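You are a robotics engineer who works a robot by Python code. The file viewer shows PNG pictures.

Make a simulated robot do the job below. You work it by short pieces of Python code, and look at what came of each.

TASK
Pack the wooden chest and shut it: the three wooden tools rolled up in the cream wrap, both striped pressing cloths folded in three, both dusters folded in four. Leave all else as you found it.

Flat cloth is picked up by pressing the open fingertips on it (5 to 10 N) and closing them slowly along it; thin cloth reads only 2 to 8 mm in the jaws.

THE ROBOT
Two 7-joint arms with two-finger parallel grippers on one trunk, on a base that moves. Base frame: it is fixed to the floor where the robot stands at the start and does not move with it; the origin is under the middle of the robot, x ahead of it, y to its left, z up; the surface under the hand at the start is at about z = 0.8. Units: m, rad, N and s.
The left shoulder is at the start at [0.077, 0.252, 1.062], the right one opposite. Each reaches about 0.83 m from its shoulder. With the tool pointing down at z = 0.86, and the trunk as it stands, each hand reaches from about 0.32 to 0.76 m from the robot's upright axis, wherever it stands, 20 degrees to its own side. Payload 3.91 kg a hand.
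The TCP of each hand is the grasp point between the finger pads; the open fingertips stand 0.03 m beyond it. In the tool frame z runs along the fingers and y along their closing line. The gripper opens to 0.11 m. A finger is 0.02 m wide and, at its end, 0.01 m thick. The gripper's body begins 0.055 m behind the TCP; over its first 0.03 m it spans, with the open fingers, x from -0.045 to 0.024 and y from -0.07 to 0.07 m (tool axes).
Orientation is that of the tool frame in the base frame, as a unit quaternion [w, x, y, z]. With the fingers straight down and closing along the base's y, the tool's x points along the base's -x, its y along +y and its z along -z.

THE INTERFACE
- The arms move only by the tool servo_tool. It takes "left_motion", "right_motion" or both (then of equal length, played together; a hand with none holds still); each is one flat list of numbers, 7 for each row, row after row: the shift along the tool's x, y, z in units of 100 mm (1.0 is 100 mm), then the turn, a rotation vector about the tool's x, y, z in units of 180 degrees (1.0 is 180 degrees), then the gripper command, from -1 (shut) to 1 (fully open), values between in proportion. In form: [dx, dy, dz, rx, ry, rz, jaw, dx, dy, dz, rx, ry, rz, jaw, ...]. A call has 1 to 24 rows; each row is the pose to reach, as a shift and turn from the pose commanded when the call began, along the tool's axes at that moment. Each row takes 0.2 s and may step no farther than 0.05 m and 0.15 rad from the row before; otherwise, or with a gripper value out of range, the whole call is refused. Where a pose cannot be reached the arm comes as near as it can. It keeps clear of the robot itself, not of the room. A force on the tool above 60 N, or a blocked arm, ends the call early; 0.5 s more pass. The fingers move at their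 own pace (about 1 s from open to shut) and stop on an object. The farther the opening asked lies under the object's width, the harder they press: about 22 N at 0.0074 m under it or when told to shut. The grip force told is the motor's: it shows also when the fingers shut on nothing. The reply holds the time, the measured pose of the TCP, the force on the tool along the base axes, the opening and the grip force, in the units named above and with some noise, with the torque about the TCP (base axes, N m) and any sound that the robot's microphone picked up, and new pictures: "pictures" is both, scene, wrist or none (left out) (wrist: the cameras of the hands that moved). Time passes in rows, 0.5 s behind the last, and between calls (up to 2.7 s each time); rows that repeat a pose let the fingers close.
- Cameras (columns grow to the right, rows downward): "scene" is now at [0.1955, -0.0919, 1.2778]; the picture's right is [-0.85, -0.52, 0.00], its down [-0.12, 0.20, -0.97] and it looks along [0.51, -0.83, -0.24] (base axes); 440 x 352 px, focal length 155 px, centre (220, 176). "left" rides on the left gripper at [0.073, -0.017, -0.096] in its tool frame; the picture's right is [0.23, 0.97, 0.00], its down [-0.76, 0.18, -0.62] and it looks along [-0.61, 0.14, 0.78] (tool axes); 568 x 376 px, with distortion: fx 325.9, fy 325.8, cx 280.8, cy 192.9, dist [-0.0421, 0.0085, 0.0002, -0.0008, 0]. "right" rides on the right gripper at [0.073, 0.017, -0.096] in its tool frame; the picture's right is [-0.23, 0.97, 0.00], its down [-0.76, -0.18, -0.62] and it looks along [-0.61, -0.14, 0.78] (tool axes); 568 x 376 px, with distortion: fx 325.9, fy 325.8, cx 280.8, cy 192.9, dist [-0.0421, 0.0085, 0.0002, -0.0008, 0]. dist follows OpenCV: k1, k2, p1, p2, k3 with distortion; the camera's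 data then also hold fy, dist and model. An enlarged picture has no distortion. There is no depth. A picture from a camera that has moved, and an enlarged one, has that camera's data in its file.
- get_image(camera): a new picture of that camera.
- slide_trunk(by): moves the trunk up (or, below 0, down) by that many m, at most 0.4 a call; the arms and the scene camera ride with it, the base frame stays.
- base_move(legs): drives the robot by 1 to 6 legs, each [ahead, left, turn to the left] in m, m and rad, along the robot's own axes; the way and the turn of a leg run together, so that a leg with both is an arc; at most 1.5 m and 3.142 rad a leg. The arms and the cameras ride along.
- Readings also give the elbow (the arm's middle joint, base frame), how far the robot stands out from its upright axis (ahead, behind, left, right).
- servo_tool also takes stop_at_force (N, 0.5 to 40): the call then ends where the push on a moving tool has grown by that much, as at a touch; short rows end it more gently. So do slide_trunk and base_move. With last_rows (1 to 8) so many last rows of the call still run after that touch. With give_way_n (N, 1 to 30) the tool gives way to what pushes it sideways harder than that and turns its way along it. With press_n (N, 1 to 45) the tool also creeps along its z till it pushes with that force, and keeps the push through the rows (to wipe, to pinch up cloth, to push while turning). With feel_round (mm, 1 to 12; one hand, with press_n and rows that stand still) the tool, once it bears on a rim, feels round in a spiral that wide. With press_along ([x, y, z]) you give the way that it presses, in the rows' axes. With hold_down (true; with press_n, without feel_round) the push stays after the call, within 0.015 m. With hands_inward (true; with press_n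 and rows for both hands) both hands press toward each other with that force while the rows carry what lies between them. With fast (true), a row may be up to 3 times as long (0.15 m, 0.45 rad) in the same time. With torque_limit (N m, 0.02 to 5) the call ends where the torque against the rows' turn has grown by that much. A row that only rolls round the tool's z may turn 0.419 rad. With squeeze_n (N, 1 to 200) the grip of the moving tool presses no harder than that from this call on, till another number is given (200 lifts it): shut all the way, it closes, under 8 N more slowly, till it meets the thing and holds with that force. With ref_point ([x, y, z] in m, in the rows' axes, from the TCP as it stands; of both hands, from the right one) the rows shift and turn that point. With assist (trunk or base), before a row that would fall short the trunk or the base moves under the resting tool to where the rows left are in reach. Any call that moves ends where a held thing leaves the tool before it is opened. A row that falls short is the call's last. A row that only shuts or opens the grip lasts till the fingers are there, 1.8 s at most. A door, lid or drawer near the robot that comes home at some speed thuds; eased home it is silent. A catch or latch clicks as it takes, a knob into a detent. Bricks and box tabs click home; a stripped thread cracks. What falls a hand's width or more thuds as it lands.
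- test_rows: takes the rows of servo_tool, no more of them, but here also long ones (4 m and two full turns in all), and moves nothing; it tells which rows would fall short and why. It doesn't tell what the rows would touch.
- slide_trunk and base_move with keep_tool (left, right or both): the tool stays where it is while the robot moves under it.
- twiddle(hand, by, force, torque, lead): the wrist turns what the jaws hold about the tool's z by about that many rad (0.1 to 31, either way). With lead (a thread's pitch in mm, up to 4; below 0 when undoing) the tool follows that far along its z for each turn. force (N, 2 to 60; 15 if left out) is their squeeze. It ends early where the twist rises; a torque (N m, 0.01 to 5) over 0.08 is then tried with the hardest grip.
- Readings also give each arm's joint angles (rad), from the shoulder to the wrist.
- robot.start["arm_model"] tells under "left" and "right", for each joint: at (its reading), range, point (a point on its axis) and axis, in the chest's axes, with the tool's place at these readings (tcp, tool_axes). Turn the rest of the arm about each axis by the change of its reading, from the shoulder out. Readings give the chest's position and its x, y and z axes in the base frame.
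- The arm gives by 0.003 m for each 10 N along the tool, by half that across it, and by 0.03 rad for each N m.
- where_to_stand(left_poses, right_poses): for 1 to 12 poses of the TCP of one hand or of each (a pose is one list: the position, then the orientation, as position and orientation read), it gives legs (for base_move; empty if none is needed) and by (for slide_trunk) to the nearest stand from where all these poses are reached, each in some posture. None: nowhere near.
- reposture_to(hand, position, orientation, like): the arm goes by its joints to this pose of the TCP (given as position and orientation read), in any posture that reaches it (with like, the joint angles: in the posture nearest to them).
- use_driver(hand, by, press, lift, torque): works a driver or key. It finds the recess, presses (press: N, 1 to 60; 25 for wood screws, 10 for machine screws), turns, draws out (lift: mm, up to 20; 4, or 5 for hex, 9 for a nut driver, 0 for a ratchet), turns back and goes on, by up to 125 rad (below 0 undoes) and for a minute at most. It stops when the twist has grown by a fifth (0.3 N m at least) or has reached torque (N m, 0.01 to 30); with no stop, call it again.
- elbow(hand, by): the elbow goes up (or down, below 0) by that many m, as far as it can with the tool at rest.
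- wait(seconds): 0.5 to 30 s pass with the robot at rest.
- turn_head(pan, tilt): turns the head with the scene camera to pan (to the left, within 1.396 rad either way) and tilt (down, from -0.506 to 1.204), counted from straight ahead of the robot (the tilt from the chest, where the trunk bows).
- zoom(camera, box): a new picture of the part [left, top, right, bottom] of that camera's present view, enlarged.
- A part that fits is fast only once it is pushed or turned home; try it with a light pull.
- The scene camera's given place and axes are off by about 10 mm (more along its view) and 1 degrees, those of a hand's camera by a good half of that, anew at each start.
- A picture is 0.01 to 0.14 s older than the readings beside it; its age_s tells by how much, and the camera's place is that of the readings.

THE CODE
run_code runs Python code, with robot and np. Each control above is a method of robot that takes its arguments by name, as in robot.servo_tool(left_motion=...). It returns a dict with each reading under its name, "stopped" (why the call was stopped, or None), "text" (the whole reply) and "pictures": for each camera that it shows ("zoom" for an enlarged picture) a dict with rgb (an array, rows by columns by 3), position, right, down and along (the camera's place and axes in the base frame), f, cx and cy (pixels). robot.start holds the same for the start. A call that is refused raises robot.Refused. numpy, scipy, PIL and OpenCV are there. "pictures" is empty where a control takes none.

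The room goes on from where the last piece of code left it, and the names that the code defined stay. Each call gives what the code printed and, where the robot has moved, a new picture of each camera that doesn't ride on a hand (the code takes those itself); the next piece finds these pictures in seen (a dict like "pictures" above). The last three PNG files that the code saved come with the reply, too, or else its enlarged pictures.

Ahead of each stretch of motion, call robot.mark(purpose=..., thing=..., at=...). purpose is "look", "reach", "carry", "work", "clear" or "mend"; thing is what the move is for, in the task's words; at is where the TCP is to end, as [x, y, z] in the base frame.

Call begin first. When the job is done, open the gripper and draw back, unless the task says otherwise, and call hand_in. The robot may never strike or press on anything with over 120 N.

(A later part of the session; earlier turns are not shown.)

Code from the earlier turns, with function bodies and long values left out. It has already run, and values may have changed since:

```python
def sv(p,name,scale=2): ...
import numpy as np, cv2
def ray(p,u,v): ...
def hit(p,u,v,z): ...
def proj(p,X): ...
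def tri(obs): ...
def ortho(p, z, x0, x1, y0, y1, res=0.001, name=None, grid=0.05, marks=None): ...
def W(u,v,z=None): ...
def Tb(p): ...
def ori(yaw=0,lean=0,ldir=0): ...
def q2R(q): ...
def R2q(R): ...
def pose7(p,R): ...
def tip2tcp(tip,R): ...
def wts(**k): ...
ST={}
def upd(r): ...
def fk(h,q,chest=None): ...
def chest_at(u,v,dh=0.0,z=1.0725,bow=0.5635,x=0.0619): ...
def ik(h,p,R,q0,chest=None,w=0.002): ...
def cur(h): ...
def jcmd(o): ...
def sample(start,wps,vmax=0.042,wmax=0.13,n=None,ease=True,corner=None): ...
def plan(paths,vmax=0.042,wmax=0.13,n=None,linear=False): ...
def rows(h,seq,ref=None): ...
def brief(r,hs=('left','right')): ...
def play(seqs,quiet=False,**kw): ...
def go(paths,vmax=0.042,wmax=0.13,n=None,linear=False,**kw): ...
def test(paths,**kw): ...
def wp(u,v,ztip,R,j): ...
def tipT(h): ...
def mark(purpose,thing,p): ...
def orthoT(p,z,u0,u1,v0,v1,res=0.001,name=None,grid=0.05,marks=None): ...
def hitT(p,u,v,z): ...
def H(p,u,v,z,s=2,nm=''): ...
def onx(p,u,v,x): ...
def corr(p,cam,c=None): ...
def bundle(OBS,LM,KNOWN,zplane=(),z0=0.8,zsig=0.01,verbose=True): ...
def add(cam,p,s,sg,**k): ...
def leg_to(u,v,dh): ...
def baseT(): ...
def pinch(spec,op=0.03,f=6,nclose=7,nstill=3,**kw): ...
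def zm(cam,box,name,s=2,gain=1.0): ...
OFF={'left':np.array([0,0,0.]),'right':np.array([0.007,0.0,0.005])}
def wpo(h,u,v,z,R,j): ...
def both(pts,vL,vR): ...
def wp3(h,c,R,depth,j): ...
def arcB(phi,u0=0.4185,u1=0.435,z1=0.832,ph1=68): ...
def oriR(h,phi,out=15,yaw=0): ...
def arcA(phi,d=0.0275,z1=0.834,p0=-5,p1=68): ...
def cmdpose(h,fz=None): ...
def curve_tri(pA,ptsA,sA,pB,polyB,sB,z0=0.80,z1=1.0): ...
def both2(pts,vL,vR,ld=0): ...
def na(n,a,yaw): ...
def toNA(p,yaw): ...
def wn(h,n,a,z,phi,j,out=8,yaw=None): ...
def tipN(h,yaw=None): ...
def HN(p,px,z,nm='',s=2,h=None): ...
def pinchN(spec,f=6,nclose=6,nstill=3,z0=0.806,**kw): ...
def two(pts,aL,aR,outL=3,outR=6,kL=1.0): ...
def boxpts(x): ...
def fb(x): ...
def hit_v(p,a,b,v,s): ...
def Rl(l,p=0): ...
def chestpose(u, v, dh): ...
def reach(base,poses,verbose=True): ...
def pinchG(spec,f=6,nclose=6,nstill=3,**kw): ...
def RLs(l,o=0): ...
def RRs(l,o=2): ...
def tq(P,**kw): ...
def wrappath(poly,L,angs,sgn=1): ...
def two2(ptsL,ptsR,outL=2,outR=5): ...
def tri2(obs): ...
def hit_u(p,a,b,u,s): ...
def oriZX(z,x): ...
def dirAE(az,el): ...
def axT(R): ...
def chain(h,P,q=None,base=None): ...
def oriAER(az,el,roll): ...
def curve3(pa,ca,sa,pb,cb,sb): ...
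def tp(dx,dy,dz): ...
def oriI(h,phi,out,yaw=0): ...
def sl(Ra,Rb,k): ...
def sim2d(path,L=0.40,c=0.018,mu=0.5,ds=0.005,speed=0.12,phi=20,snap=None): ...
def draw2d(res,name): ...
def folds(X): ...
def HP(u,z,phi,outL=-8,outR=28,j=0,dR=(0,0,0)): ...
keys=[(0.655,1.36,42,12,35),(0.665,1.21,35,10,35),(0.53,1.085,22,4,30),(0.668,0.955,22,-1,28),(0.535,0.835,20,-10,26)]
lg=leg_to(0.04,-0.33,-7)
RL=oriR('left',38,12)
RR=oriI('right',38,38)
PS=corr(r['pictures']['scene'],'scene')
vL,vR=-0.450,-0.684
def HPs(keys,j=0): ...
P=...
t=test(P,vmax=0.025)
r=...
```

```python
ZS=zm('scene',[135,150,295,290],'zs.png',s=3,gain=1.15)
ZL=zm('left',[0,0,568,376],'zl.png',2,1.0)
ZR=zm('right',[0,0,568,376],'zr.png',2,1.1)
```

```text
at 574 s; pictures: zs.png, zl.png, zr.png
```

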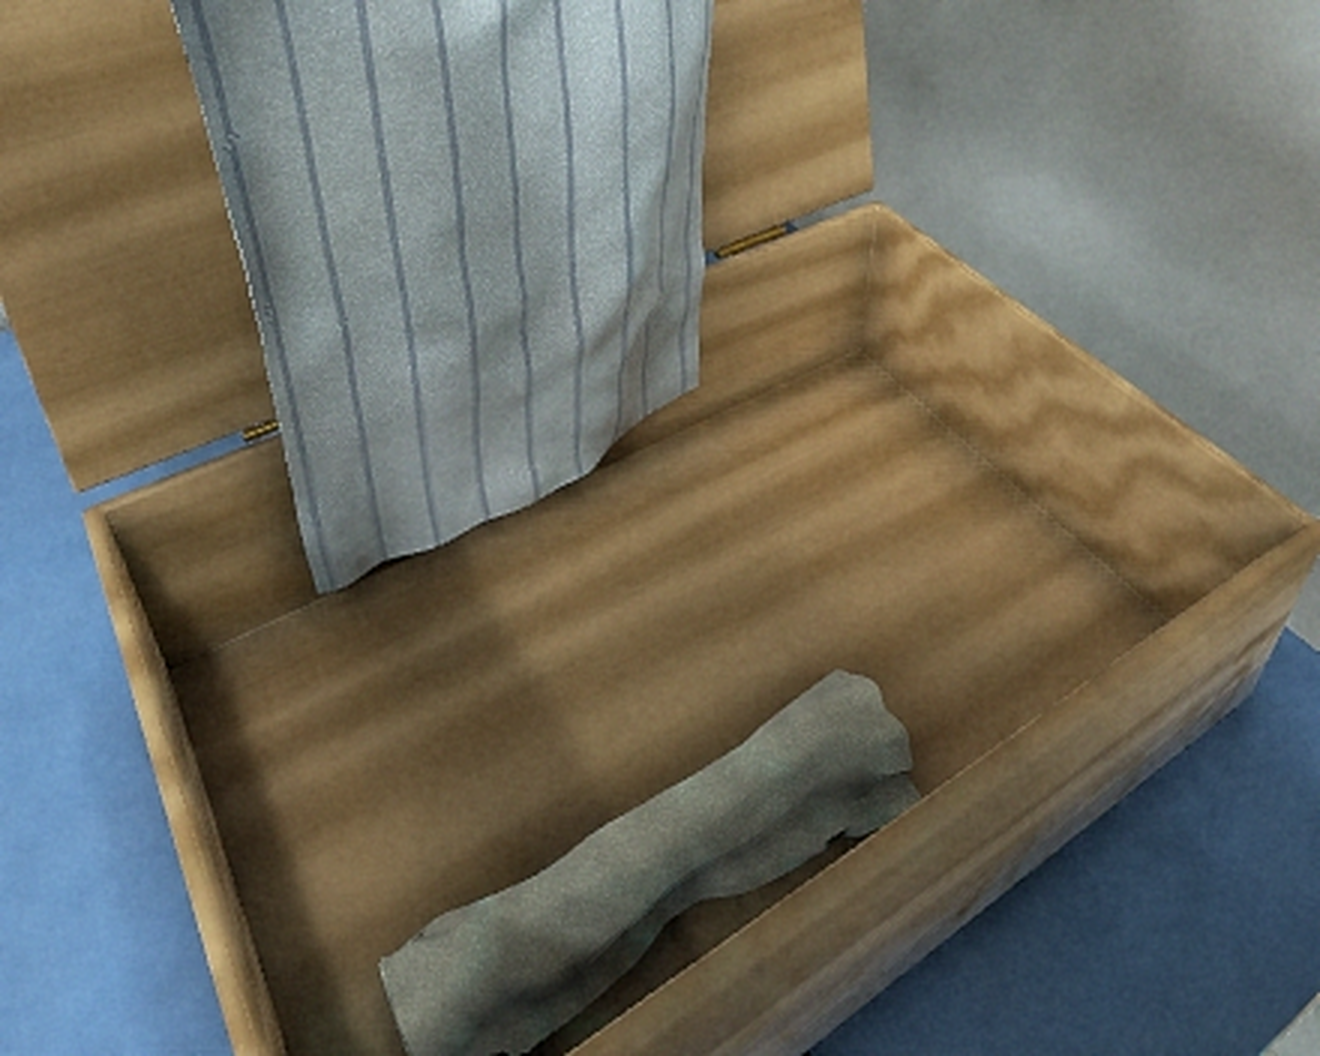

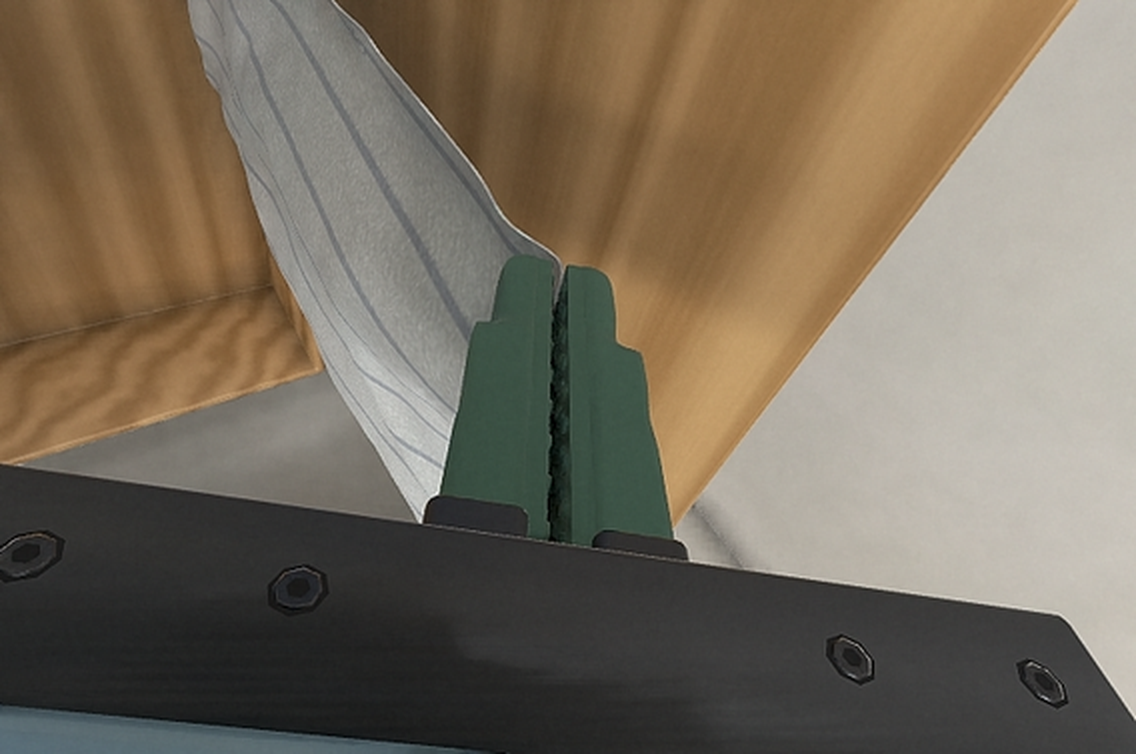

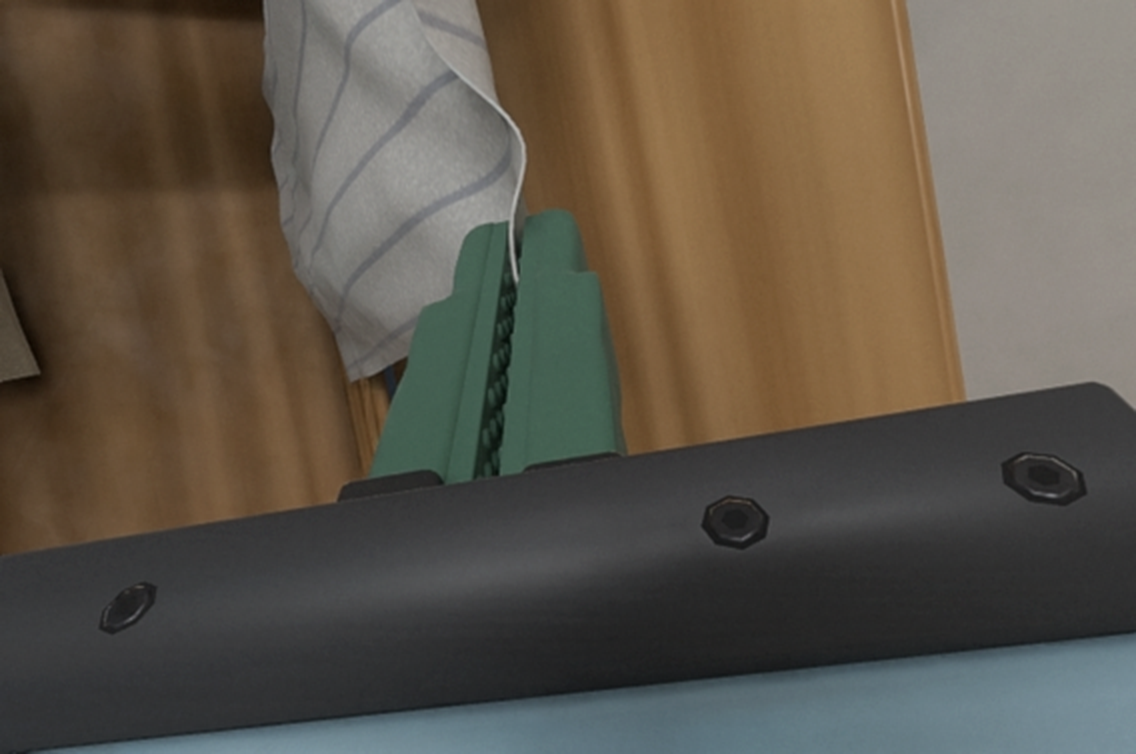

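```python
print('BR',tri2([(ZS,697,386,3),(ZR,350,381,2)]))
for nm,px,v in [('BL',(318,594),-0.44),('BL',(318,594),-0.445),('mid',(485,521),-0.54),('mid2',(592,470),-0.60)]: print(nm,hit_v(ZS,px[0],px[1],v,3))
for nm,px in [('back floor edge',(180,664)),('back floor edge',(760,400)),('roll far',(600,835)),('roll far',(830,673))]: H(ZS,px[0],px[1],0.81 if 'back' in nm else 0.852,3,nm)
```

```text
BR (array([ 0.6866, -0.6902,  0.8414]), [0.0021, 0.0021])
BL [ 0.6274 -0.44    0.8771]
BL [ 0.6748 -0.445   0.8196]
mid [ 0.67  -0.54   0.824]
mid2 [ 0.652  -0.6     0.8485]
back floor edge [ 0.6777 -0.3726  0.81  ]
back floor edge [ 0.6799 -0.7379  0.81  ]
roll far [ 0.4679 -0.5061  0.852 ]
roll far [ 0.4771 -0.6353  0.852 ]
at 574 s; pictures: none, as the robot has not moved
```

```python
mark('work','grey striped pressing cloth',HP(0.535,1.095,24,5,32)[0][0])
P=HPs([(0.648,1.218,35,11,36),(0.627,1.198,33,10,35),(0.587,1.155,29,8,34),(0.537,1.098,24,5,32)])
r=go(P,vmax=0.014,quiet=True); brief(r)
```

```text
t=577.0 
 left T[ 0.5238 -0.4477  1.1248] z^[ 0.4  -0.08 -0.91] open 0.0017 grip 22.0 F[-0.2 -1.   0.7] q[ 2.3   0.13 -1.59  1.64  1.49 -1.51  0.05] elbowT[ 0.44 -0.12  1.29]
 right T[ 0.5313 -0.7004  1.1241] z^[ 0.34  0.53 -0.78] open 0.0017 grip 21.7 F[-0.7 -0.1  0.9] q[ 1.54  0.99 -0.68  1.72  1.73 -1.52  1.97] elbowT[ 0.21 -0.89  1.12]
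  > left joints allow a turn about the tool's z of: [2.967, -2.967]
  > right joints allow a turn about the tool's z of: [1.047, -4.887]
at 577 s; pictures: scene
```

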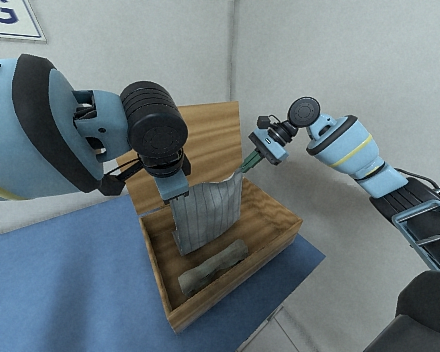

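```python
ZS=zm('scene',[135,150,295,290],'zs.png',s=3,gain=1.15)
ZL=zm('left',[0,0,568,376],'zl.png',2,1.0)
ZR=zm('right',[0,0,568,376],'zr.png',2,1.1)
```

```text
at 577 s; pictures: zs.png, zl.png, zr.png
```

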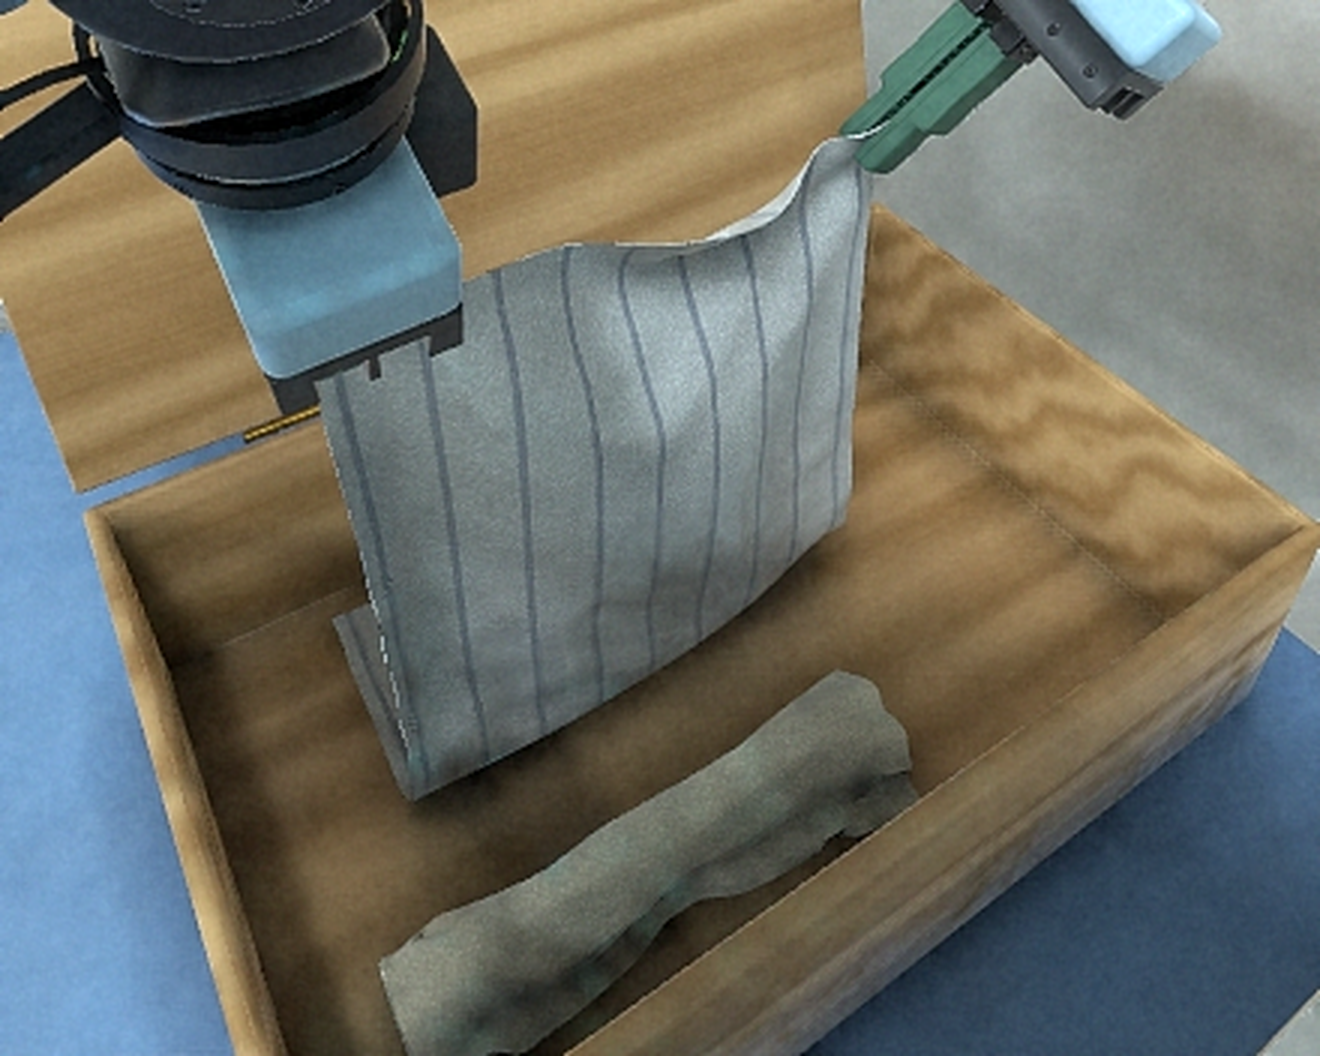

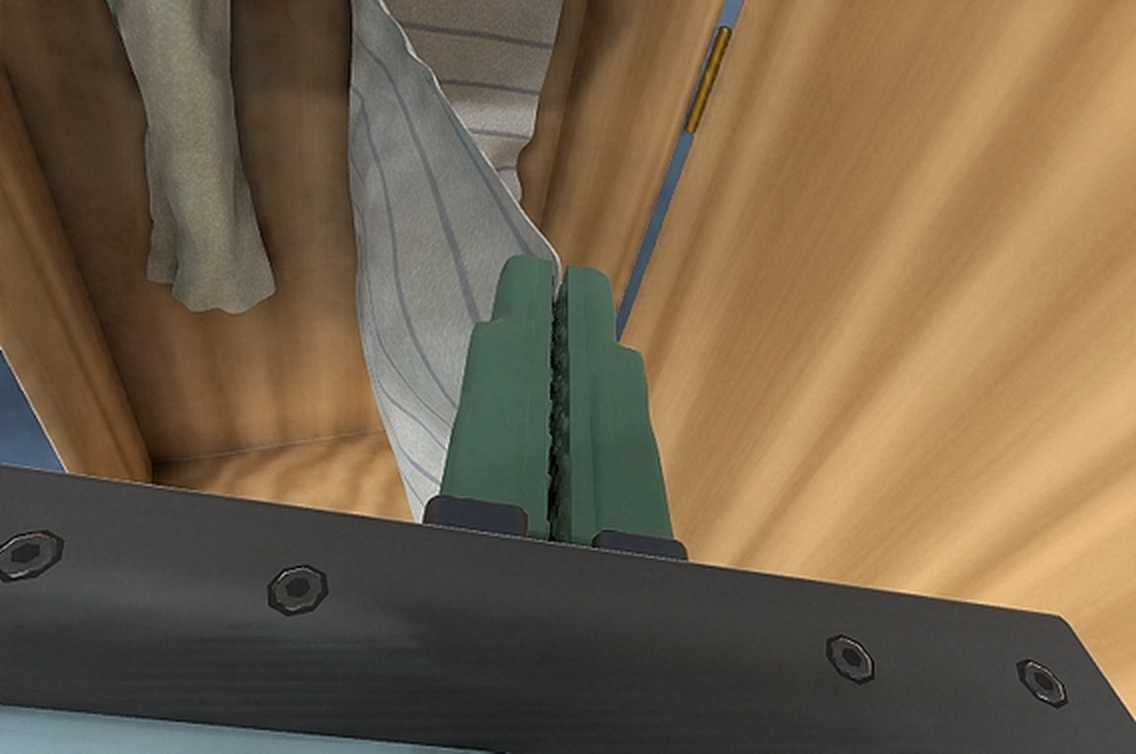

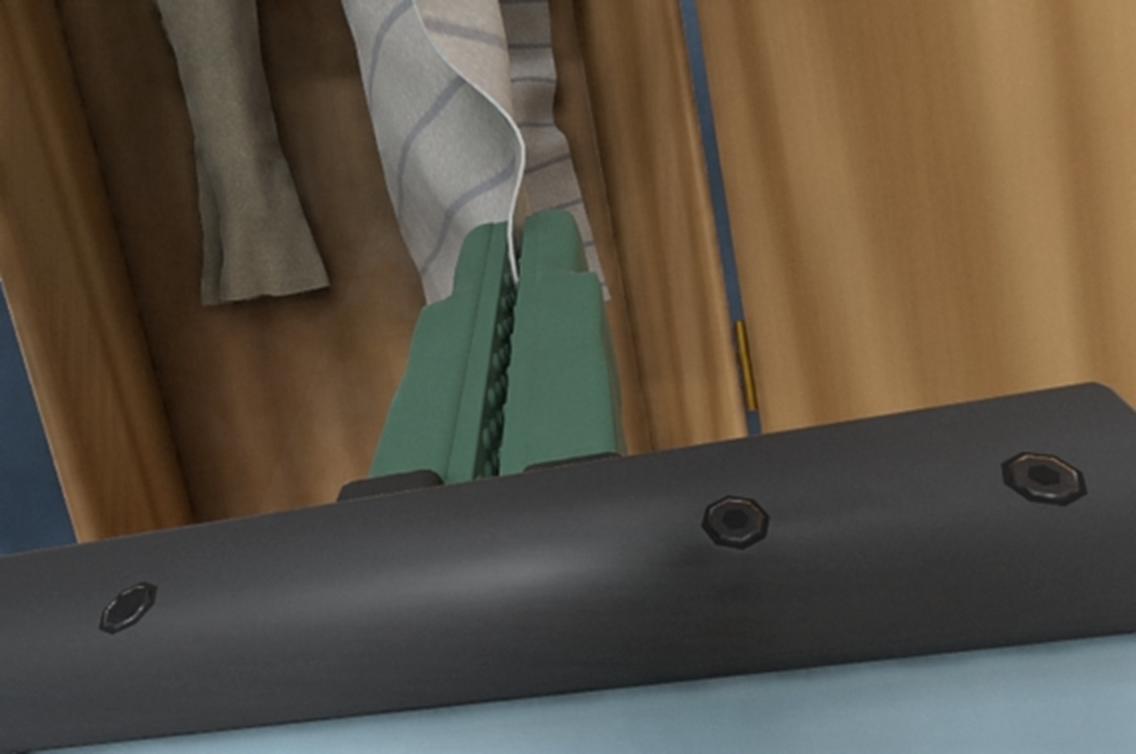

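```python
for nm,px,z in [('end L',(333,619),0.812),('foot L',(412,799),0.822),('foot',(545,735),0.822),('foot',(700,640),0.822),('foot R',(845,522),0.822)]: H(ZS,px[0],px[1],z,3,nm)
for nm,px,z in [('end',(561,0),0.812),('end',(535,130),0.812),('end',(520,200),0.812),('back wall',(585,0),0.81),('back wall',(548,230),0.81),('near sil',(352,0),0.83),('near sil',(350,150),0.83)]: H(ZL,px[0],px[1],z,2,'L '+nm)
for nm,px,z in [('end',(550,10),0.817),('end',(555,120),0.817),('end R',(609,298),0.817),('back wall',(580,30),0.815),('back wall',(630,400),0.815),('near sil',(345,10),0.835),('near sil',(425,295),0.835)]: H(ZR,px[0],px[1],z,2,'R '+nm)
```

```text
end L [ 0.6617 -0.4476  0.812 ]
foot L [ 0.5414 -0.4472  0.822 ]
foot [ 0.5373 -0.5127  0.822 ]
foot [ 0.5422 -0.6041  0.822 ]
foot R [ 0.5636 -0.7164  0.822 ]
L end [ 0.6581 -0.4547  0.812 ]
L end [ 0.658  -0.5333  0.812 ]
L end [ 0.6572 -0.5855  0.812 ]
L back wall [ 0.6746 -0.4532  0.81  ]
L back wall [ 0.6867 -0.6121  0.81  ]
L near sil [ 0.5358 -0.4655  0.83  ]
L near sil [ 0.5347 -0.5445  0.83  ]
R end [ 0.6682 -0.4928  0.817 ]
R end [ 0.6577 -0.5641  0.817 ]
R end R [ 0.6736 -0.6887  0.817 ]
R back wall [ 0.6881 -0.5057  0.815 ]
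R back wall [ 0.6765 -0.7636  0.815 ]
R near sil [ 0.5347 -0.4963  0.835 ]
R near sil [ 0.5461 -0.6666  0.835 ]
at 577 s; pictures: none, as the robot has not moved
```

```python
path=[(0.66,0.408),(0.645,0.392),(0.60,0.345),(0.542,0.288),(0.530,0.276),(0.595,0.215),(0.672,0.142),(0.60,0.075),(0.538,0.018)]
res=[sim2d(path,c=c,speed=0.08) for c in (0.011,0.015,0.02)]
for o in res: print(folds(o[-1]))
draw2d(res,'sim.png')
```

```text
('end 0.654', [(np.float64(0.619), np.float64(0.035)), (np.float64(0.634), np.float64(0.05)), (np.float64(0.529), np.float64(0.155)), (np.float64(0.654), np.float64(0.28))])
('end 0.660', [(np.float64(0.672), np.float64(0.015)), (np.float64(0.544), np.float64(0.155)), (np.float64(0.654), np.float64(0.27))])
('end 0.660', [(np.float64(0.528), np.float64(0.135)), (np.float64(0.651), np.float64(0.275))])
at 577 s; pictures: sim.png
```

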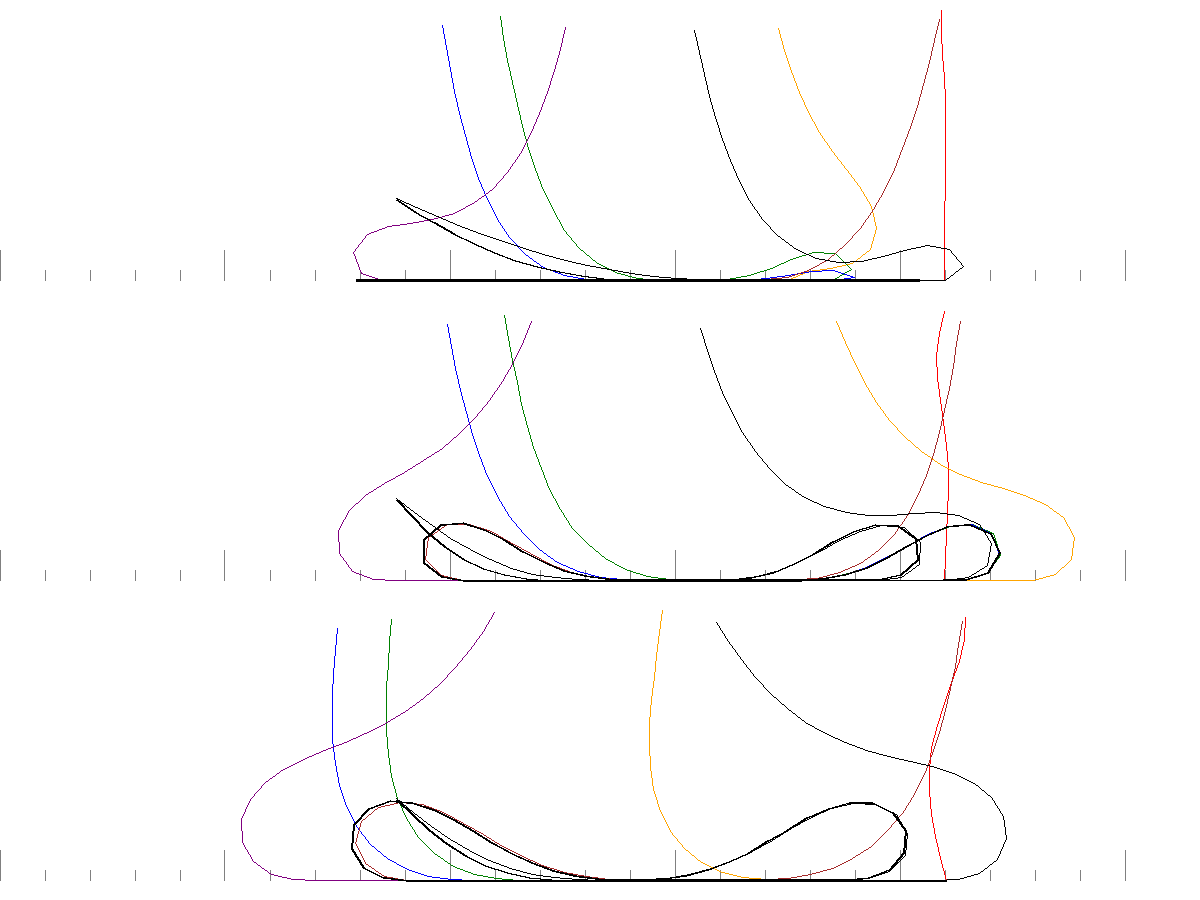

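```python
P=HPs([(0.529,1.088,23,4,31),(0.545,1.072,23,4,31),(0.595,1.025,22,2,30),(0.660,0.960,22,-1,29)])
r=go(P,vmax=0.014,quiet=True); brief(r)
```

```text
t=580.8 
 left T[ 0.6502 -0.4505  0.9891] z^[ 0.38  0.01 -0.92] open 0.0017 grip 21.7 F[-0.6 -1.1  0.7] q[ 2.05 -0.02 -1.76  1.1   1.35 -1.33 -0.27] elbowT[ 0.45 -0.17  1.2 ]
 right T[ 0.6549 -0.6981  0.988 ] z^[ 0.33  0.48 -0.81] open 0.0017 grip 21.8 F[-0.3  0.   0.7] q[ 1.52  0.66 -0.82  1.17  1.5  -1.38  1.67] elbowT[ 0.29 -0.82  1.08]
  > left joints allow a turn about the tool's z of: [2.618, -3.316]
  > right joints allow a turn about the tool's z of: [1.222, -4.538]
at 581 s; pictures: scene
```

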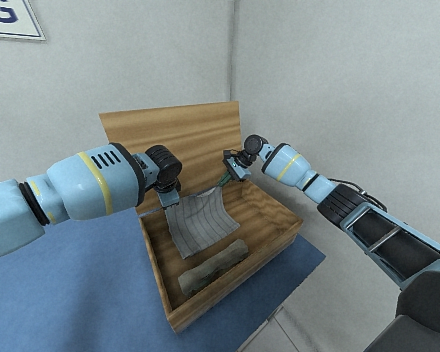

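```python
ZS=zm('scene',[135,150,295,290],'zs.png',s=3,gain=1.15)
ZL=zm('left',[0,0,568,376],'zl.png',2,1.0)
ZR=zm('right',[0,0,568,376],'zr.png',2,1.1)
```

```text
at 581 s; pictures: zs.png, zl.png, zr.png
```

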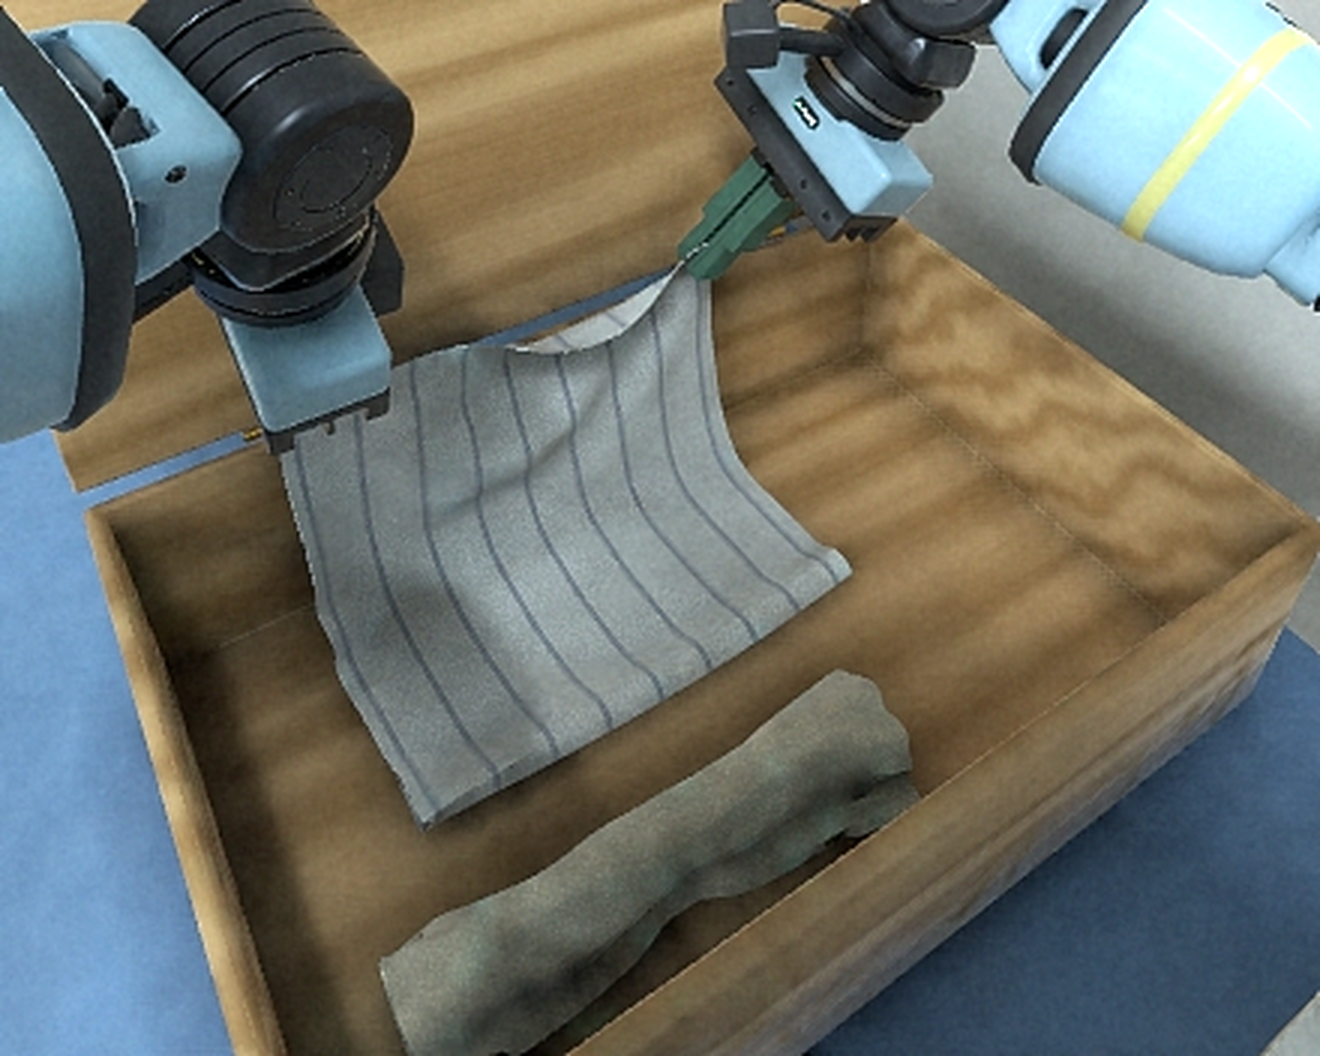

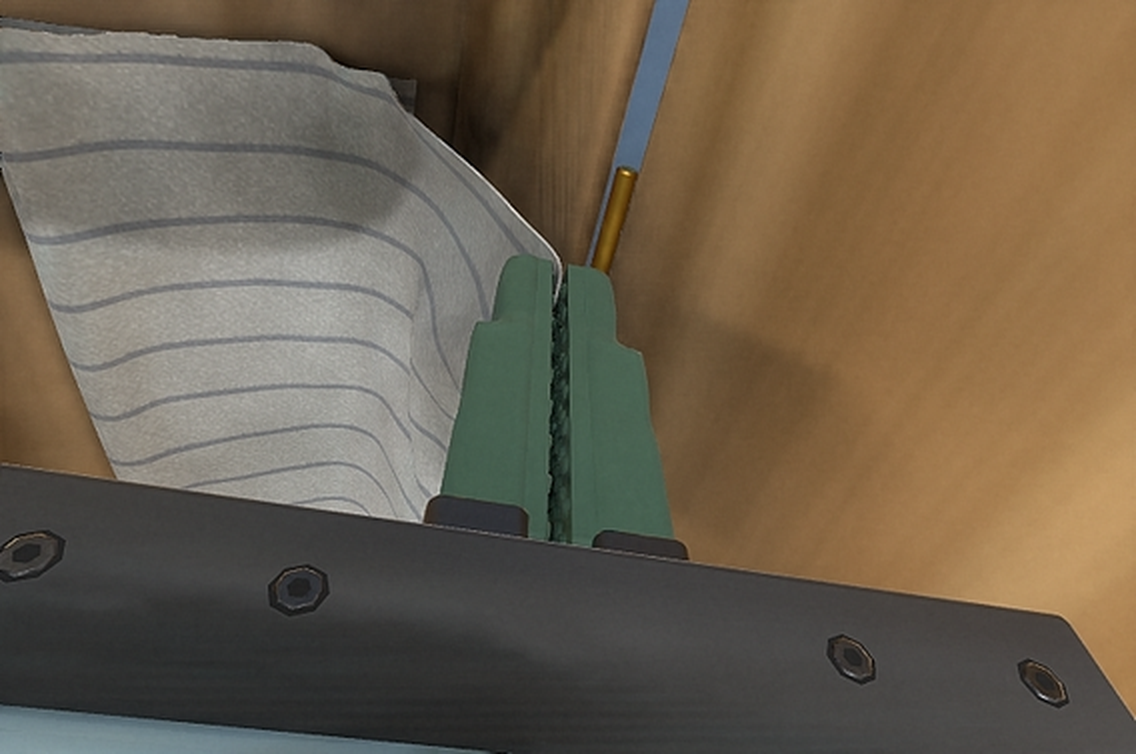

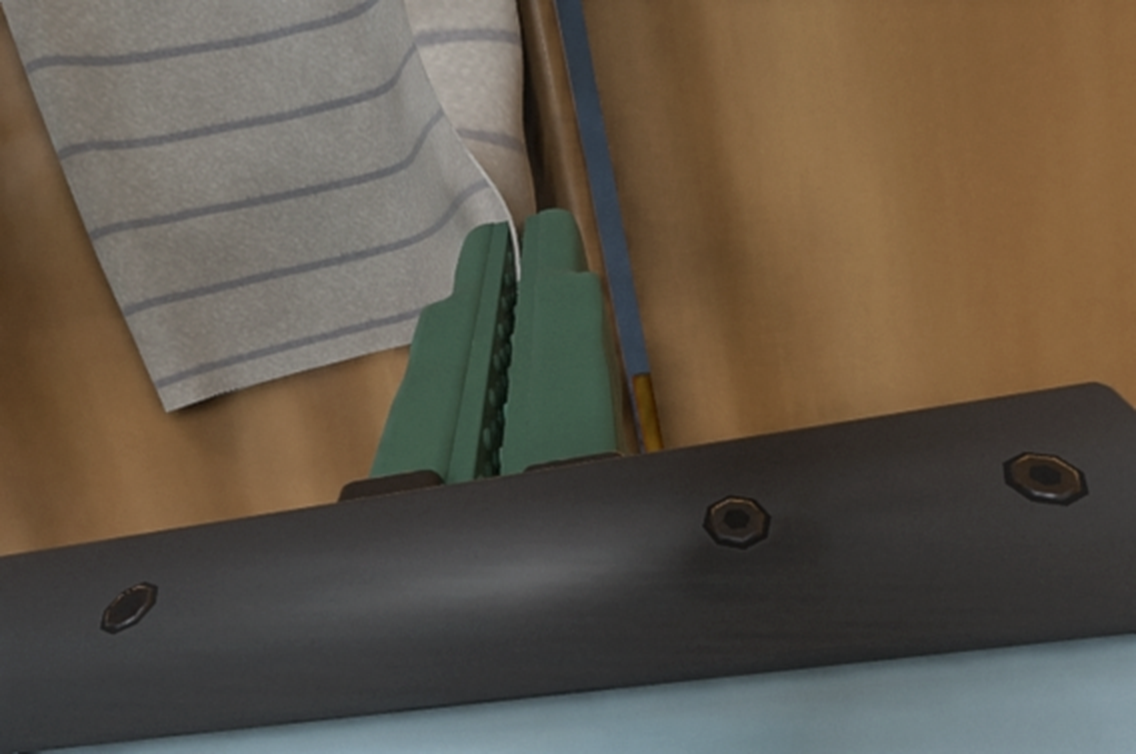

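```python
for nm,px,z in [('fold L',(425,828),0.815),('fold',(610,730),0.815),('fold R',(851,570),0.815)]: H(ZS,px[0],px[1],z,3,nm)
for nm,px,z in [('fold',(2,165),0.816),('fold',(117,478),0.816),('end corner',(416,81),0.812)]: H(ZL,px[0],px[1],z,2,'L '+nm)
for nm,px,z in [('fold',(5,0),0.82),('fold R',(168,411),0.82)]: H(ZR,px[0],px[1],z,2,'R '+nm)
```

```text
fold L [ 0.5297 -0.448   0.815 ]
fold [ 0.527  -0.5422  0.815 ]
fold R [ 0.5396 -0.702   0.815 ]
L fold [ 0.5277 -0.4884  0.816 ]
L fold [ 0.5343 -0.641   0.816 ]
L end corner [ 0.6622 -0.4456  0.812 ]
R fold [ 0.5342 -0.5518  0.82  ]
R fold R [ 0.5444 -0.705   0.82  ]
at 581 s; pictures: none, as the robot has not moved
```

```python
P=HPs([(0.668,0.951,22,-2,29),(0.655,0.938,22,-3,29),(0.60,0.887,24,-7,28),(0.545,0.840,26,-10,27)])
t=test(P,vmax=0.014)
r=go(P,vmax=0.014,quiet=True); brief(r)
```

```text
N 13 every row is in reach
t=584.3 
 left T[ 0.5312 -0.4549  0.867 ] z^[ 0.43  0.18 -0.89] open 0.0017 grip 21.9 F[-0.3 -0.9  0.9] q[ 1.93 -0.12 -1.97  1.4   1.18 -1.42  0.23] elbowT[ 0.44 -0.2   1.15]
 right T[ 0.5387 -0.6983  0.8667] z^[ 0.38  0.46 -0.8 ] open 0.0017 grip 21.4 F[0.3 0.2 0.9] q[ 1.07  0.97 -0.8   1.67  1.44 -1.03  1.75] elbowT[ 0.17 -0.88  1.03]
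  > left joints allow a turn about the tool's z of: [3.142, -3.491]
  > right joints allow a turn about the tool's z of: [1.222, -4.712]
at 584 s; pictures: scene
```

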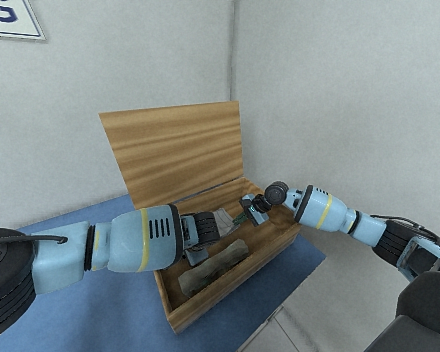

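```python
ZS=zm('scene',[135,150,295,290],'zs.png',s=3,gain=1.15)
ZL=zm('left',[0,0,568,376],'zl.png',2,1.0)
ZR=zm('right',[0,0,568,376],'zr.png',2,1.1)
```

```text
at 584 s; pictures: zs.png, zl.png, zr.png
```

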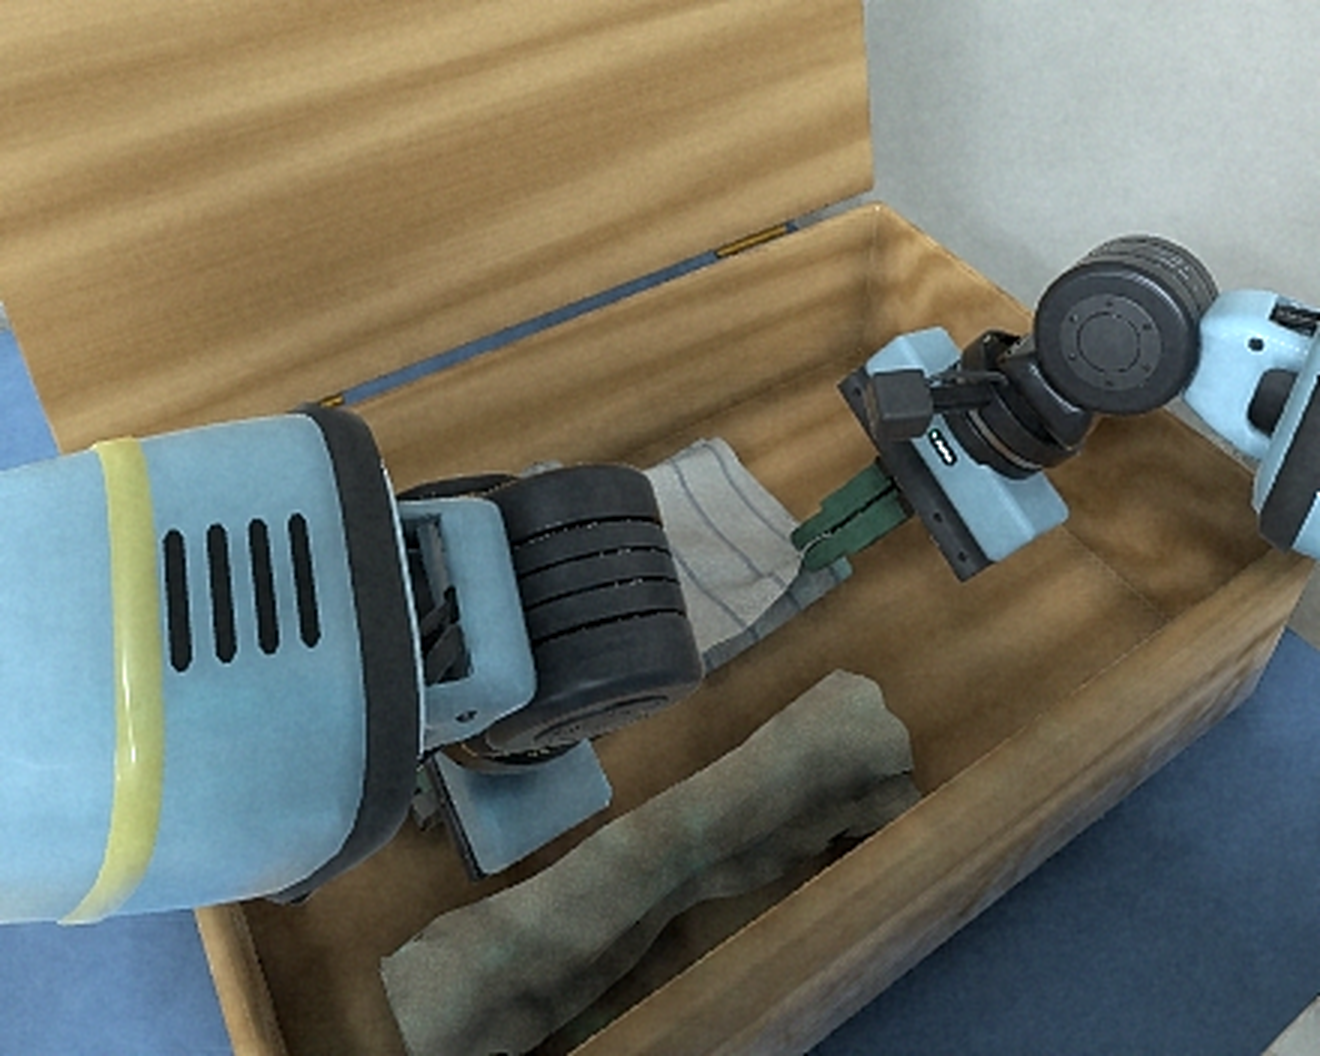

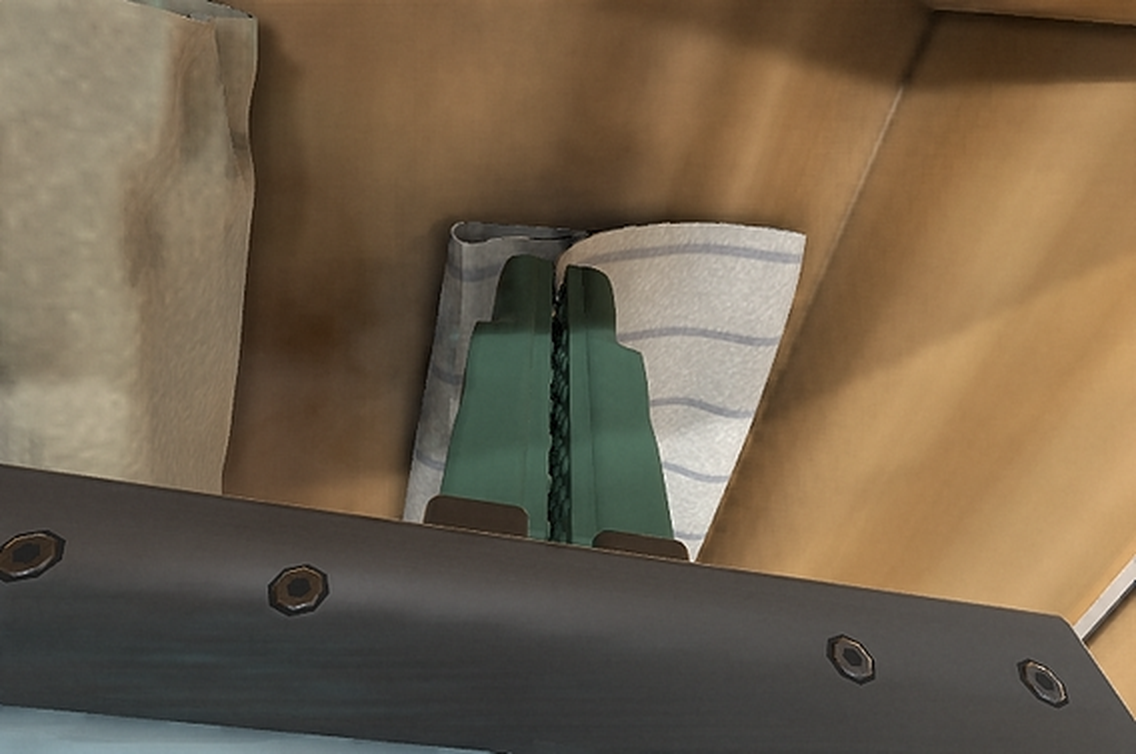

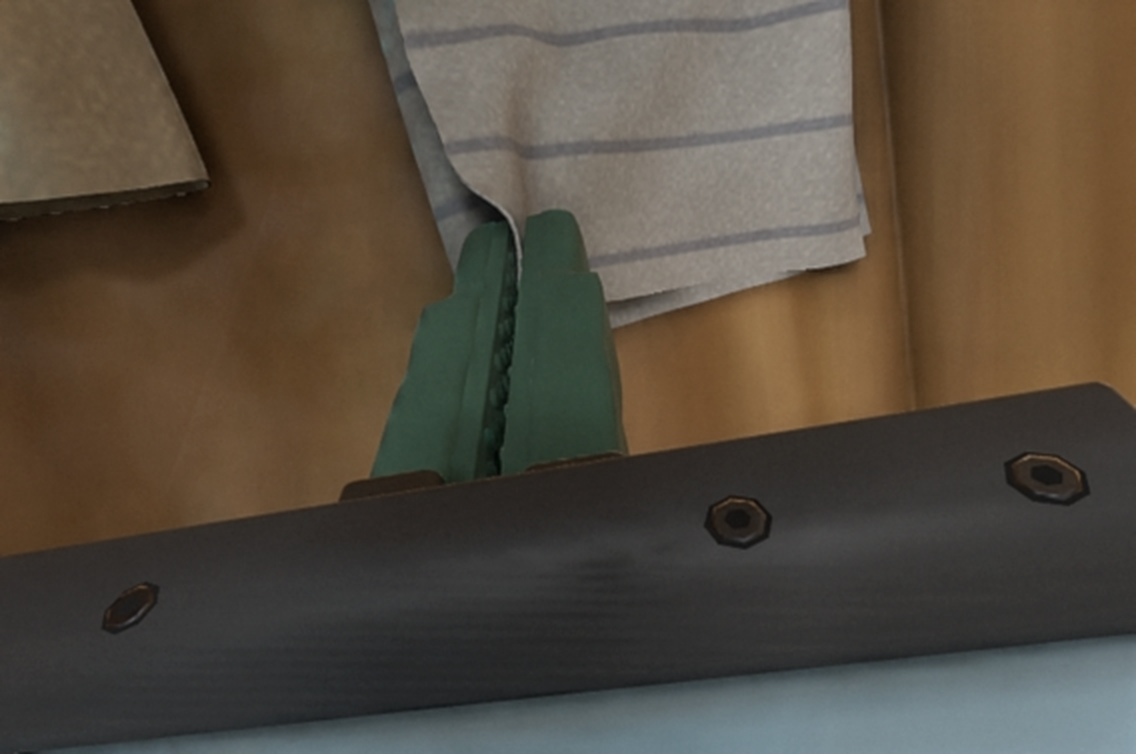

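```python
for nm,px,z in [('far fold',(806,236),0.818),('near fold',(452,230),0.816)]: H(ZL,px[0],px[1],z,2,'L '+nm)
for nm,px,z in [('far fold',(864,257),0.822),('near fold',(452,280),0.82)]: H(ZR,px[0],px[1],z,2,'R '+nm)
RLf=oriR('left',30,-10); RRf=oriI('right',30,27)
def both(l,r_,j): return wpo('left',*l,RLf,j), wpo('right',*r_,RRf,j)
S=[both((0.542,vL,0.832),(0.546,vR-0.004,0.832),0),both((0.540,vL,0.826),(0.545,vR-0.006,0.826),0)]
r=play({'left':[s[0] for s in S],'right':[s[1] for s in S]},quiet=True); brief(r)
mark('clear','grey striped pressing cloth',W(0.5,-0.45,1.0))
S=[both((0.538,vL,0.827),(0.543,vR-0.006,0.827),0.008),both((0.535,vL,0.829),(0.540,vR-0.006,0.829),0.016),both((0.525,vL-0.001,0.836),(0.531,vR-0.012,0.837),0.018),both((0.512,vL-0.003,0.855),(0.518,vR-0.022,0.855),0.02),both((0.505,vL-0.004,0.89),(0.512,vR-0.024,0.89),0.02)]
r=play({'left':[s[0] for s in S],'right':[s[1] for s in S]},quiet=True); brief(r)
ZL=zm('left',[0,0,568,376],'zl.png',2,1.0)
ZR=zm('right',[0,0,568,376],'zr.png',2,1.1)
```

```text
L far fold [ 0.647  -0.4343  0.818 ]
L near fold [ 0.5275 -0.4431  0.816 ]
R far fold [ 0.6624 -0.7004  0.822 ]
R near fold [ 0.5376 -0.6833  0.82  ]
t=585.2 
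 left T[ 0.5257 -0.4551  0.8514] z^[ 0.49  0.17 -0.85] open 0.0017 grip 22.7 F[-0.4 -1.2  1.5] q[ 1.91 -0.13 -2.02  1.43  1.09 -1.41  0.32] elbowT[ 0.44 -0.21  1.14]
 right T[ 0.5363 -0.7038  0.8523] z^[ 0.45  0.46 -0.77] open 0.0017 grip 21.9 F[-0.1 -0.2  1.1] q[ 1.    0.99 -0.78  1.69  1.42 -0.91  1.7 ] elbowT[ 0.16 -0.88  1.02]
  > left joints allow a turn about the tool's z of: [2.443, -3.491]
  > right joints allow a turn about the tool's z of: [1.222, -4.712]
t=586.7 
 left T[ 0.4894 -0.459   0.916 ] z^[ 0.5   0.17 -0.85] open 0.0198 grip 0.0 F[ 0.1 -1.   1. ] q[ 2.03 -0.12 -1.93  1.6   1.17 -1.54  0.4 ] elbowT[ 0.44 -0.21  1.18]
 right T[ 0.5029 -0.7205  0.9162] z^[ 0.44  0.45 -0.78] open 0.0198 grip 0.0 F[-0.5 -0.3  0.5] q[ 1.    1.16 -0.71  1.87  1.51 -0.97  1.78] elbowT[ 0.13 -0.91  1.06]
  > left joints allow a turn about the tool's z of: [2.967, -2.967]
  > right joints allow a turn about the tool's z of: [1.222, -4.712]
at 587 s; pictures: scene, zl.png, zr.png
```

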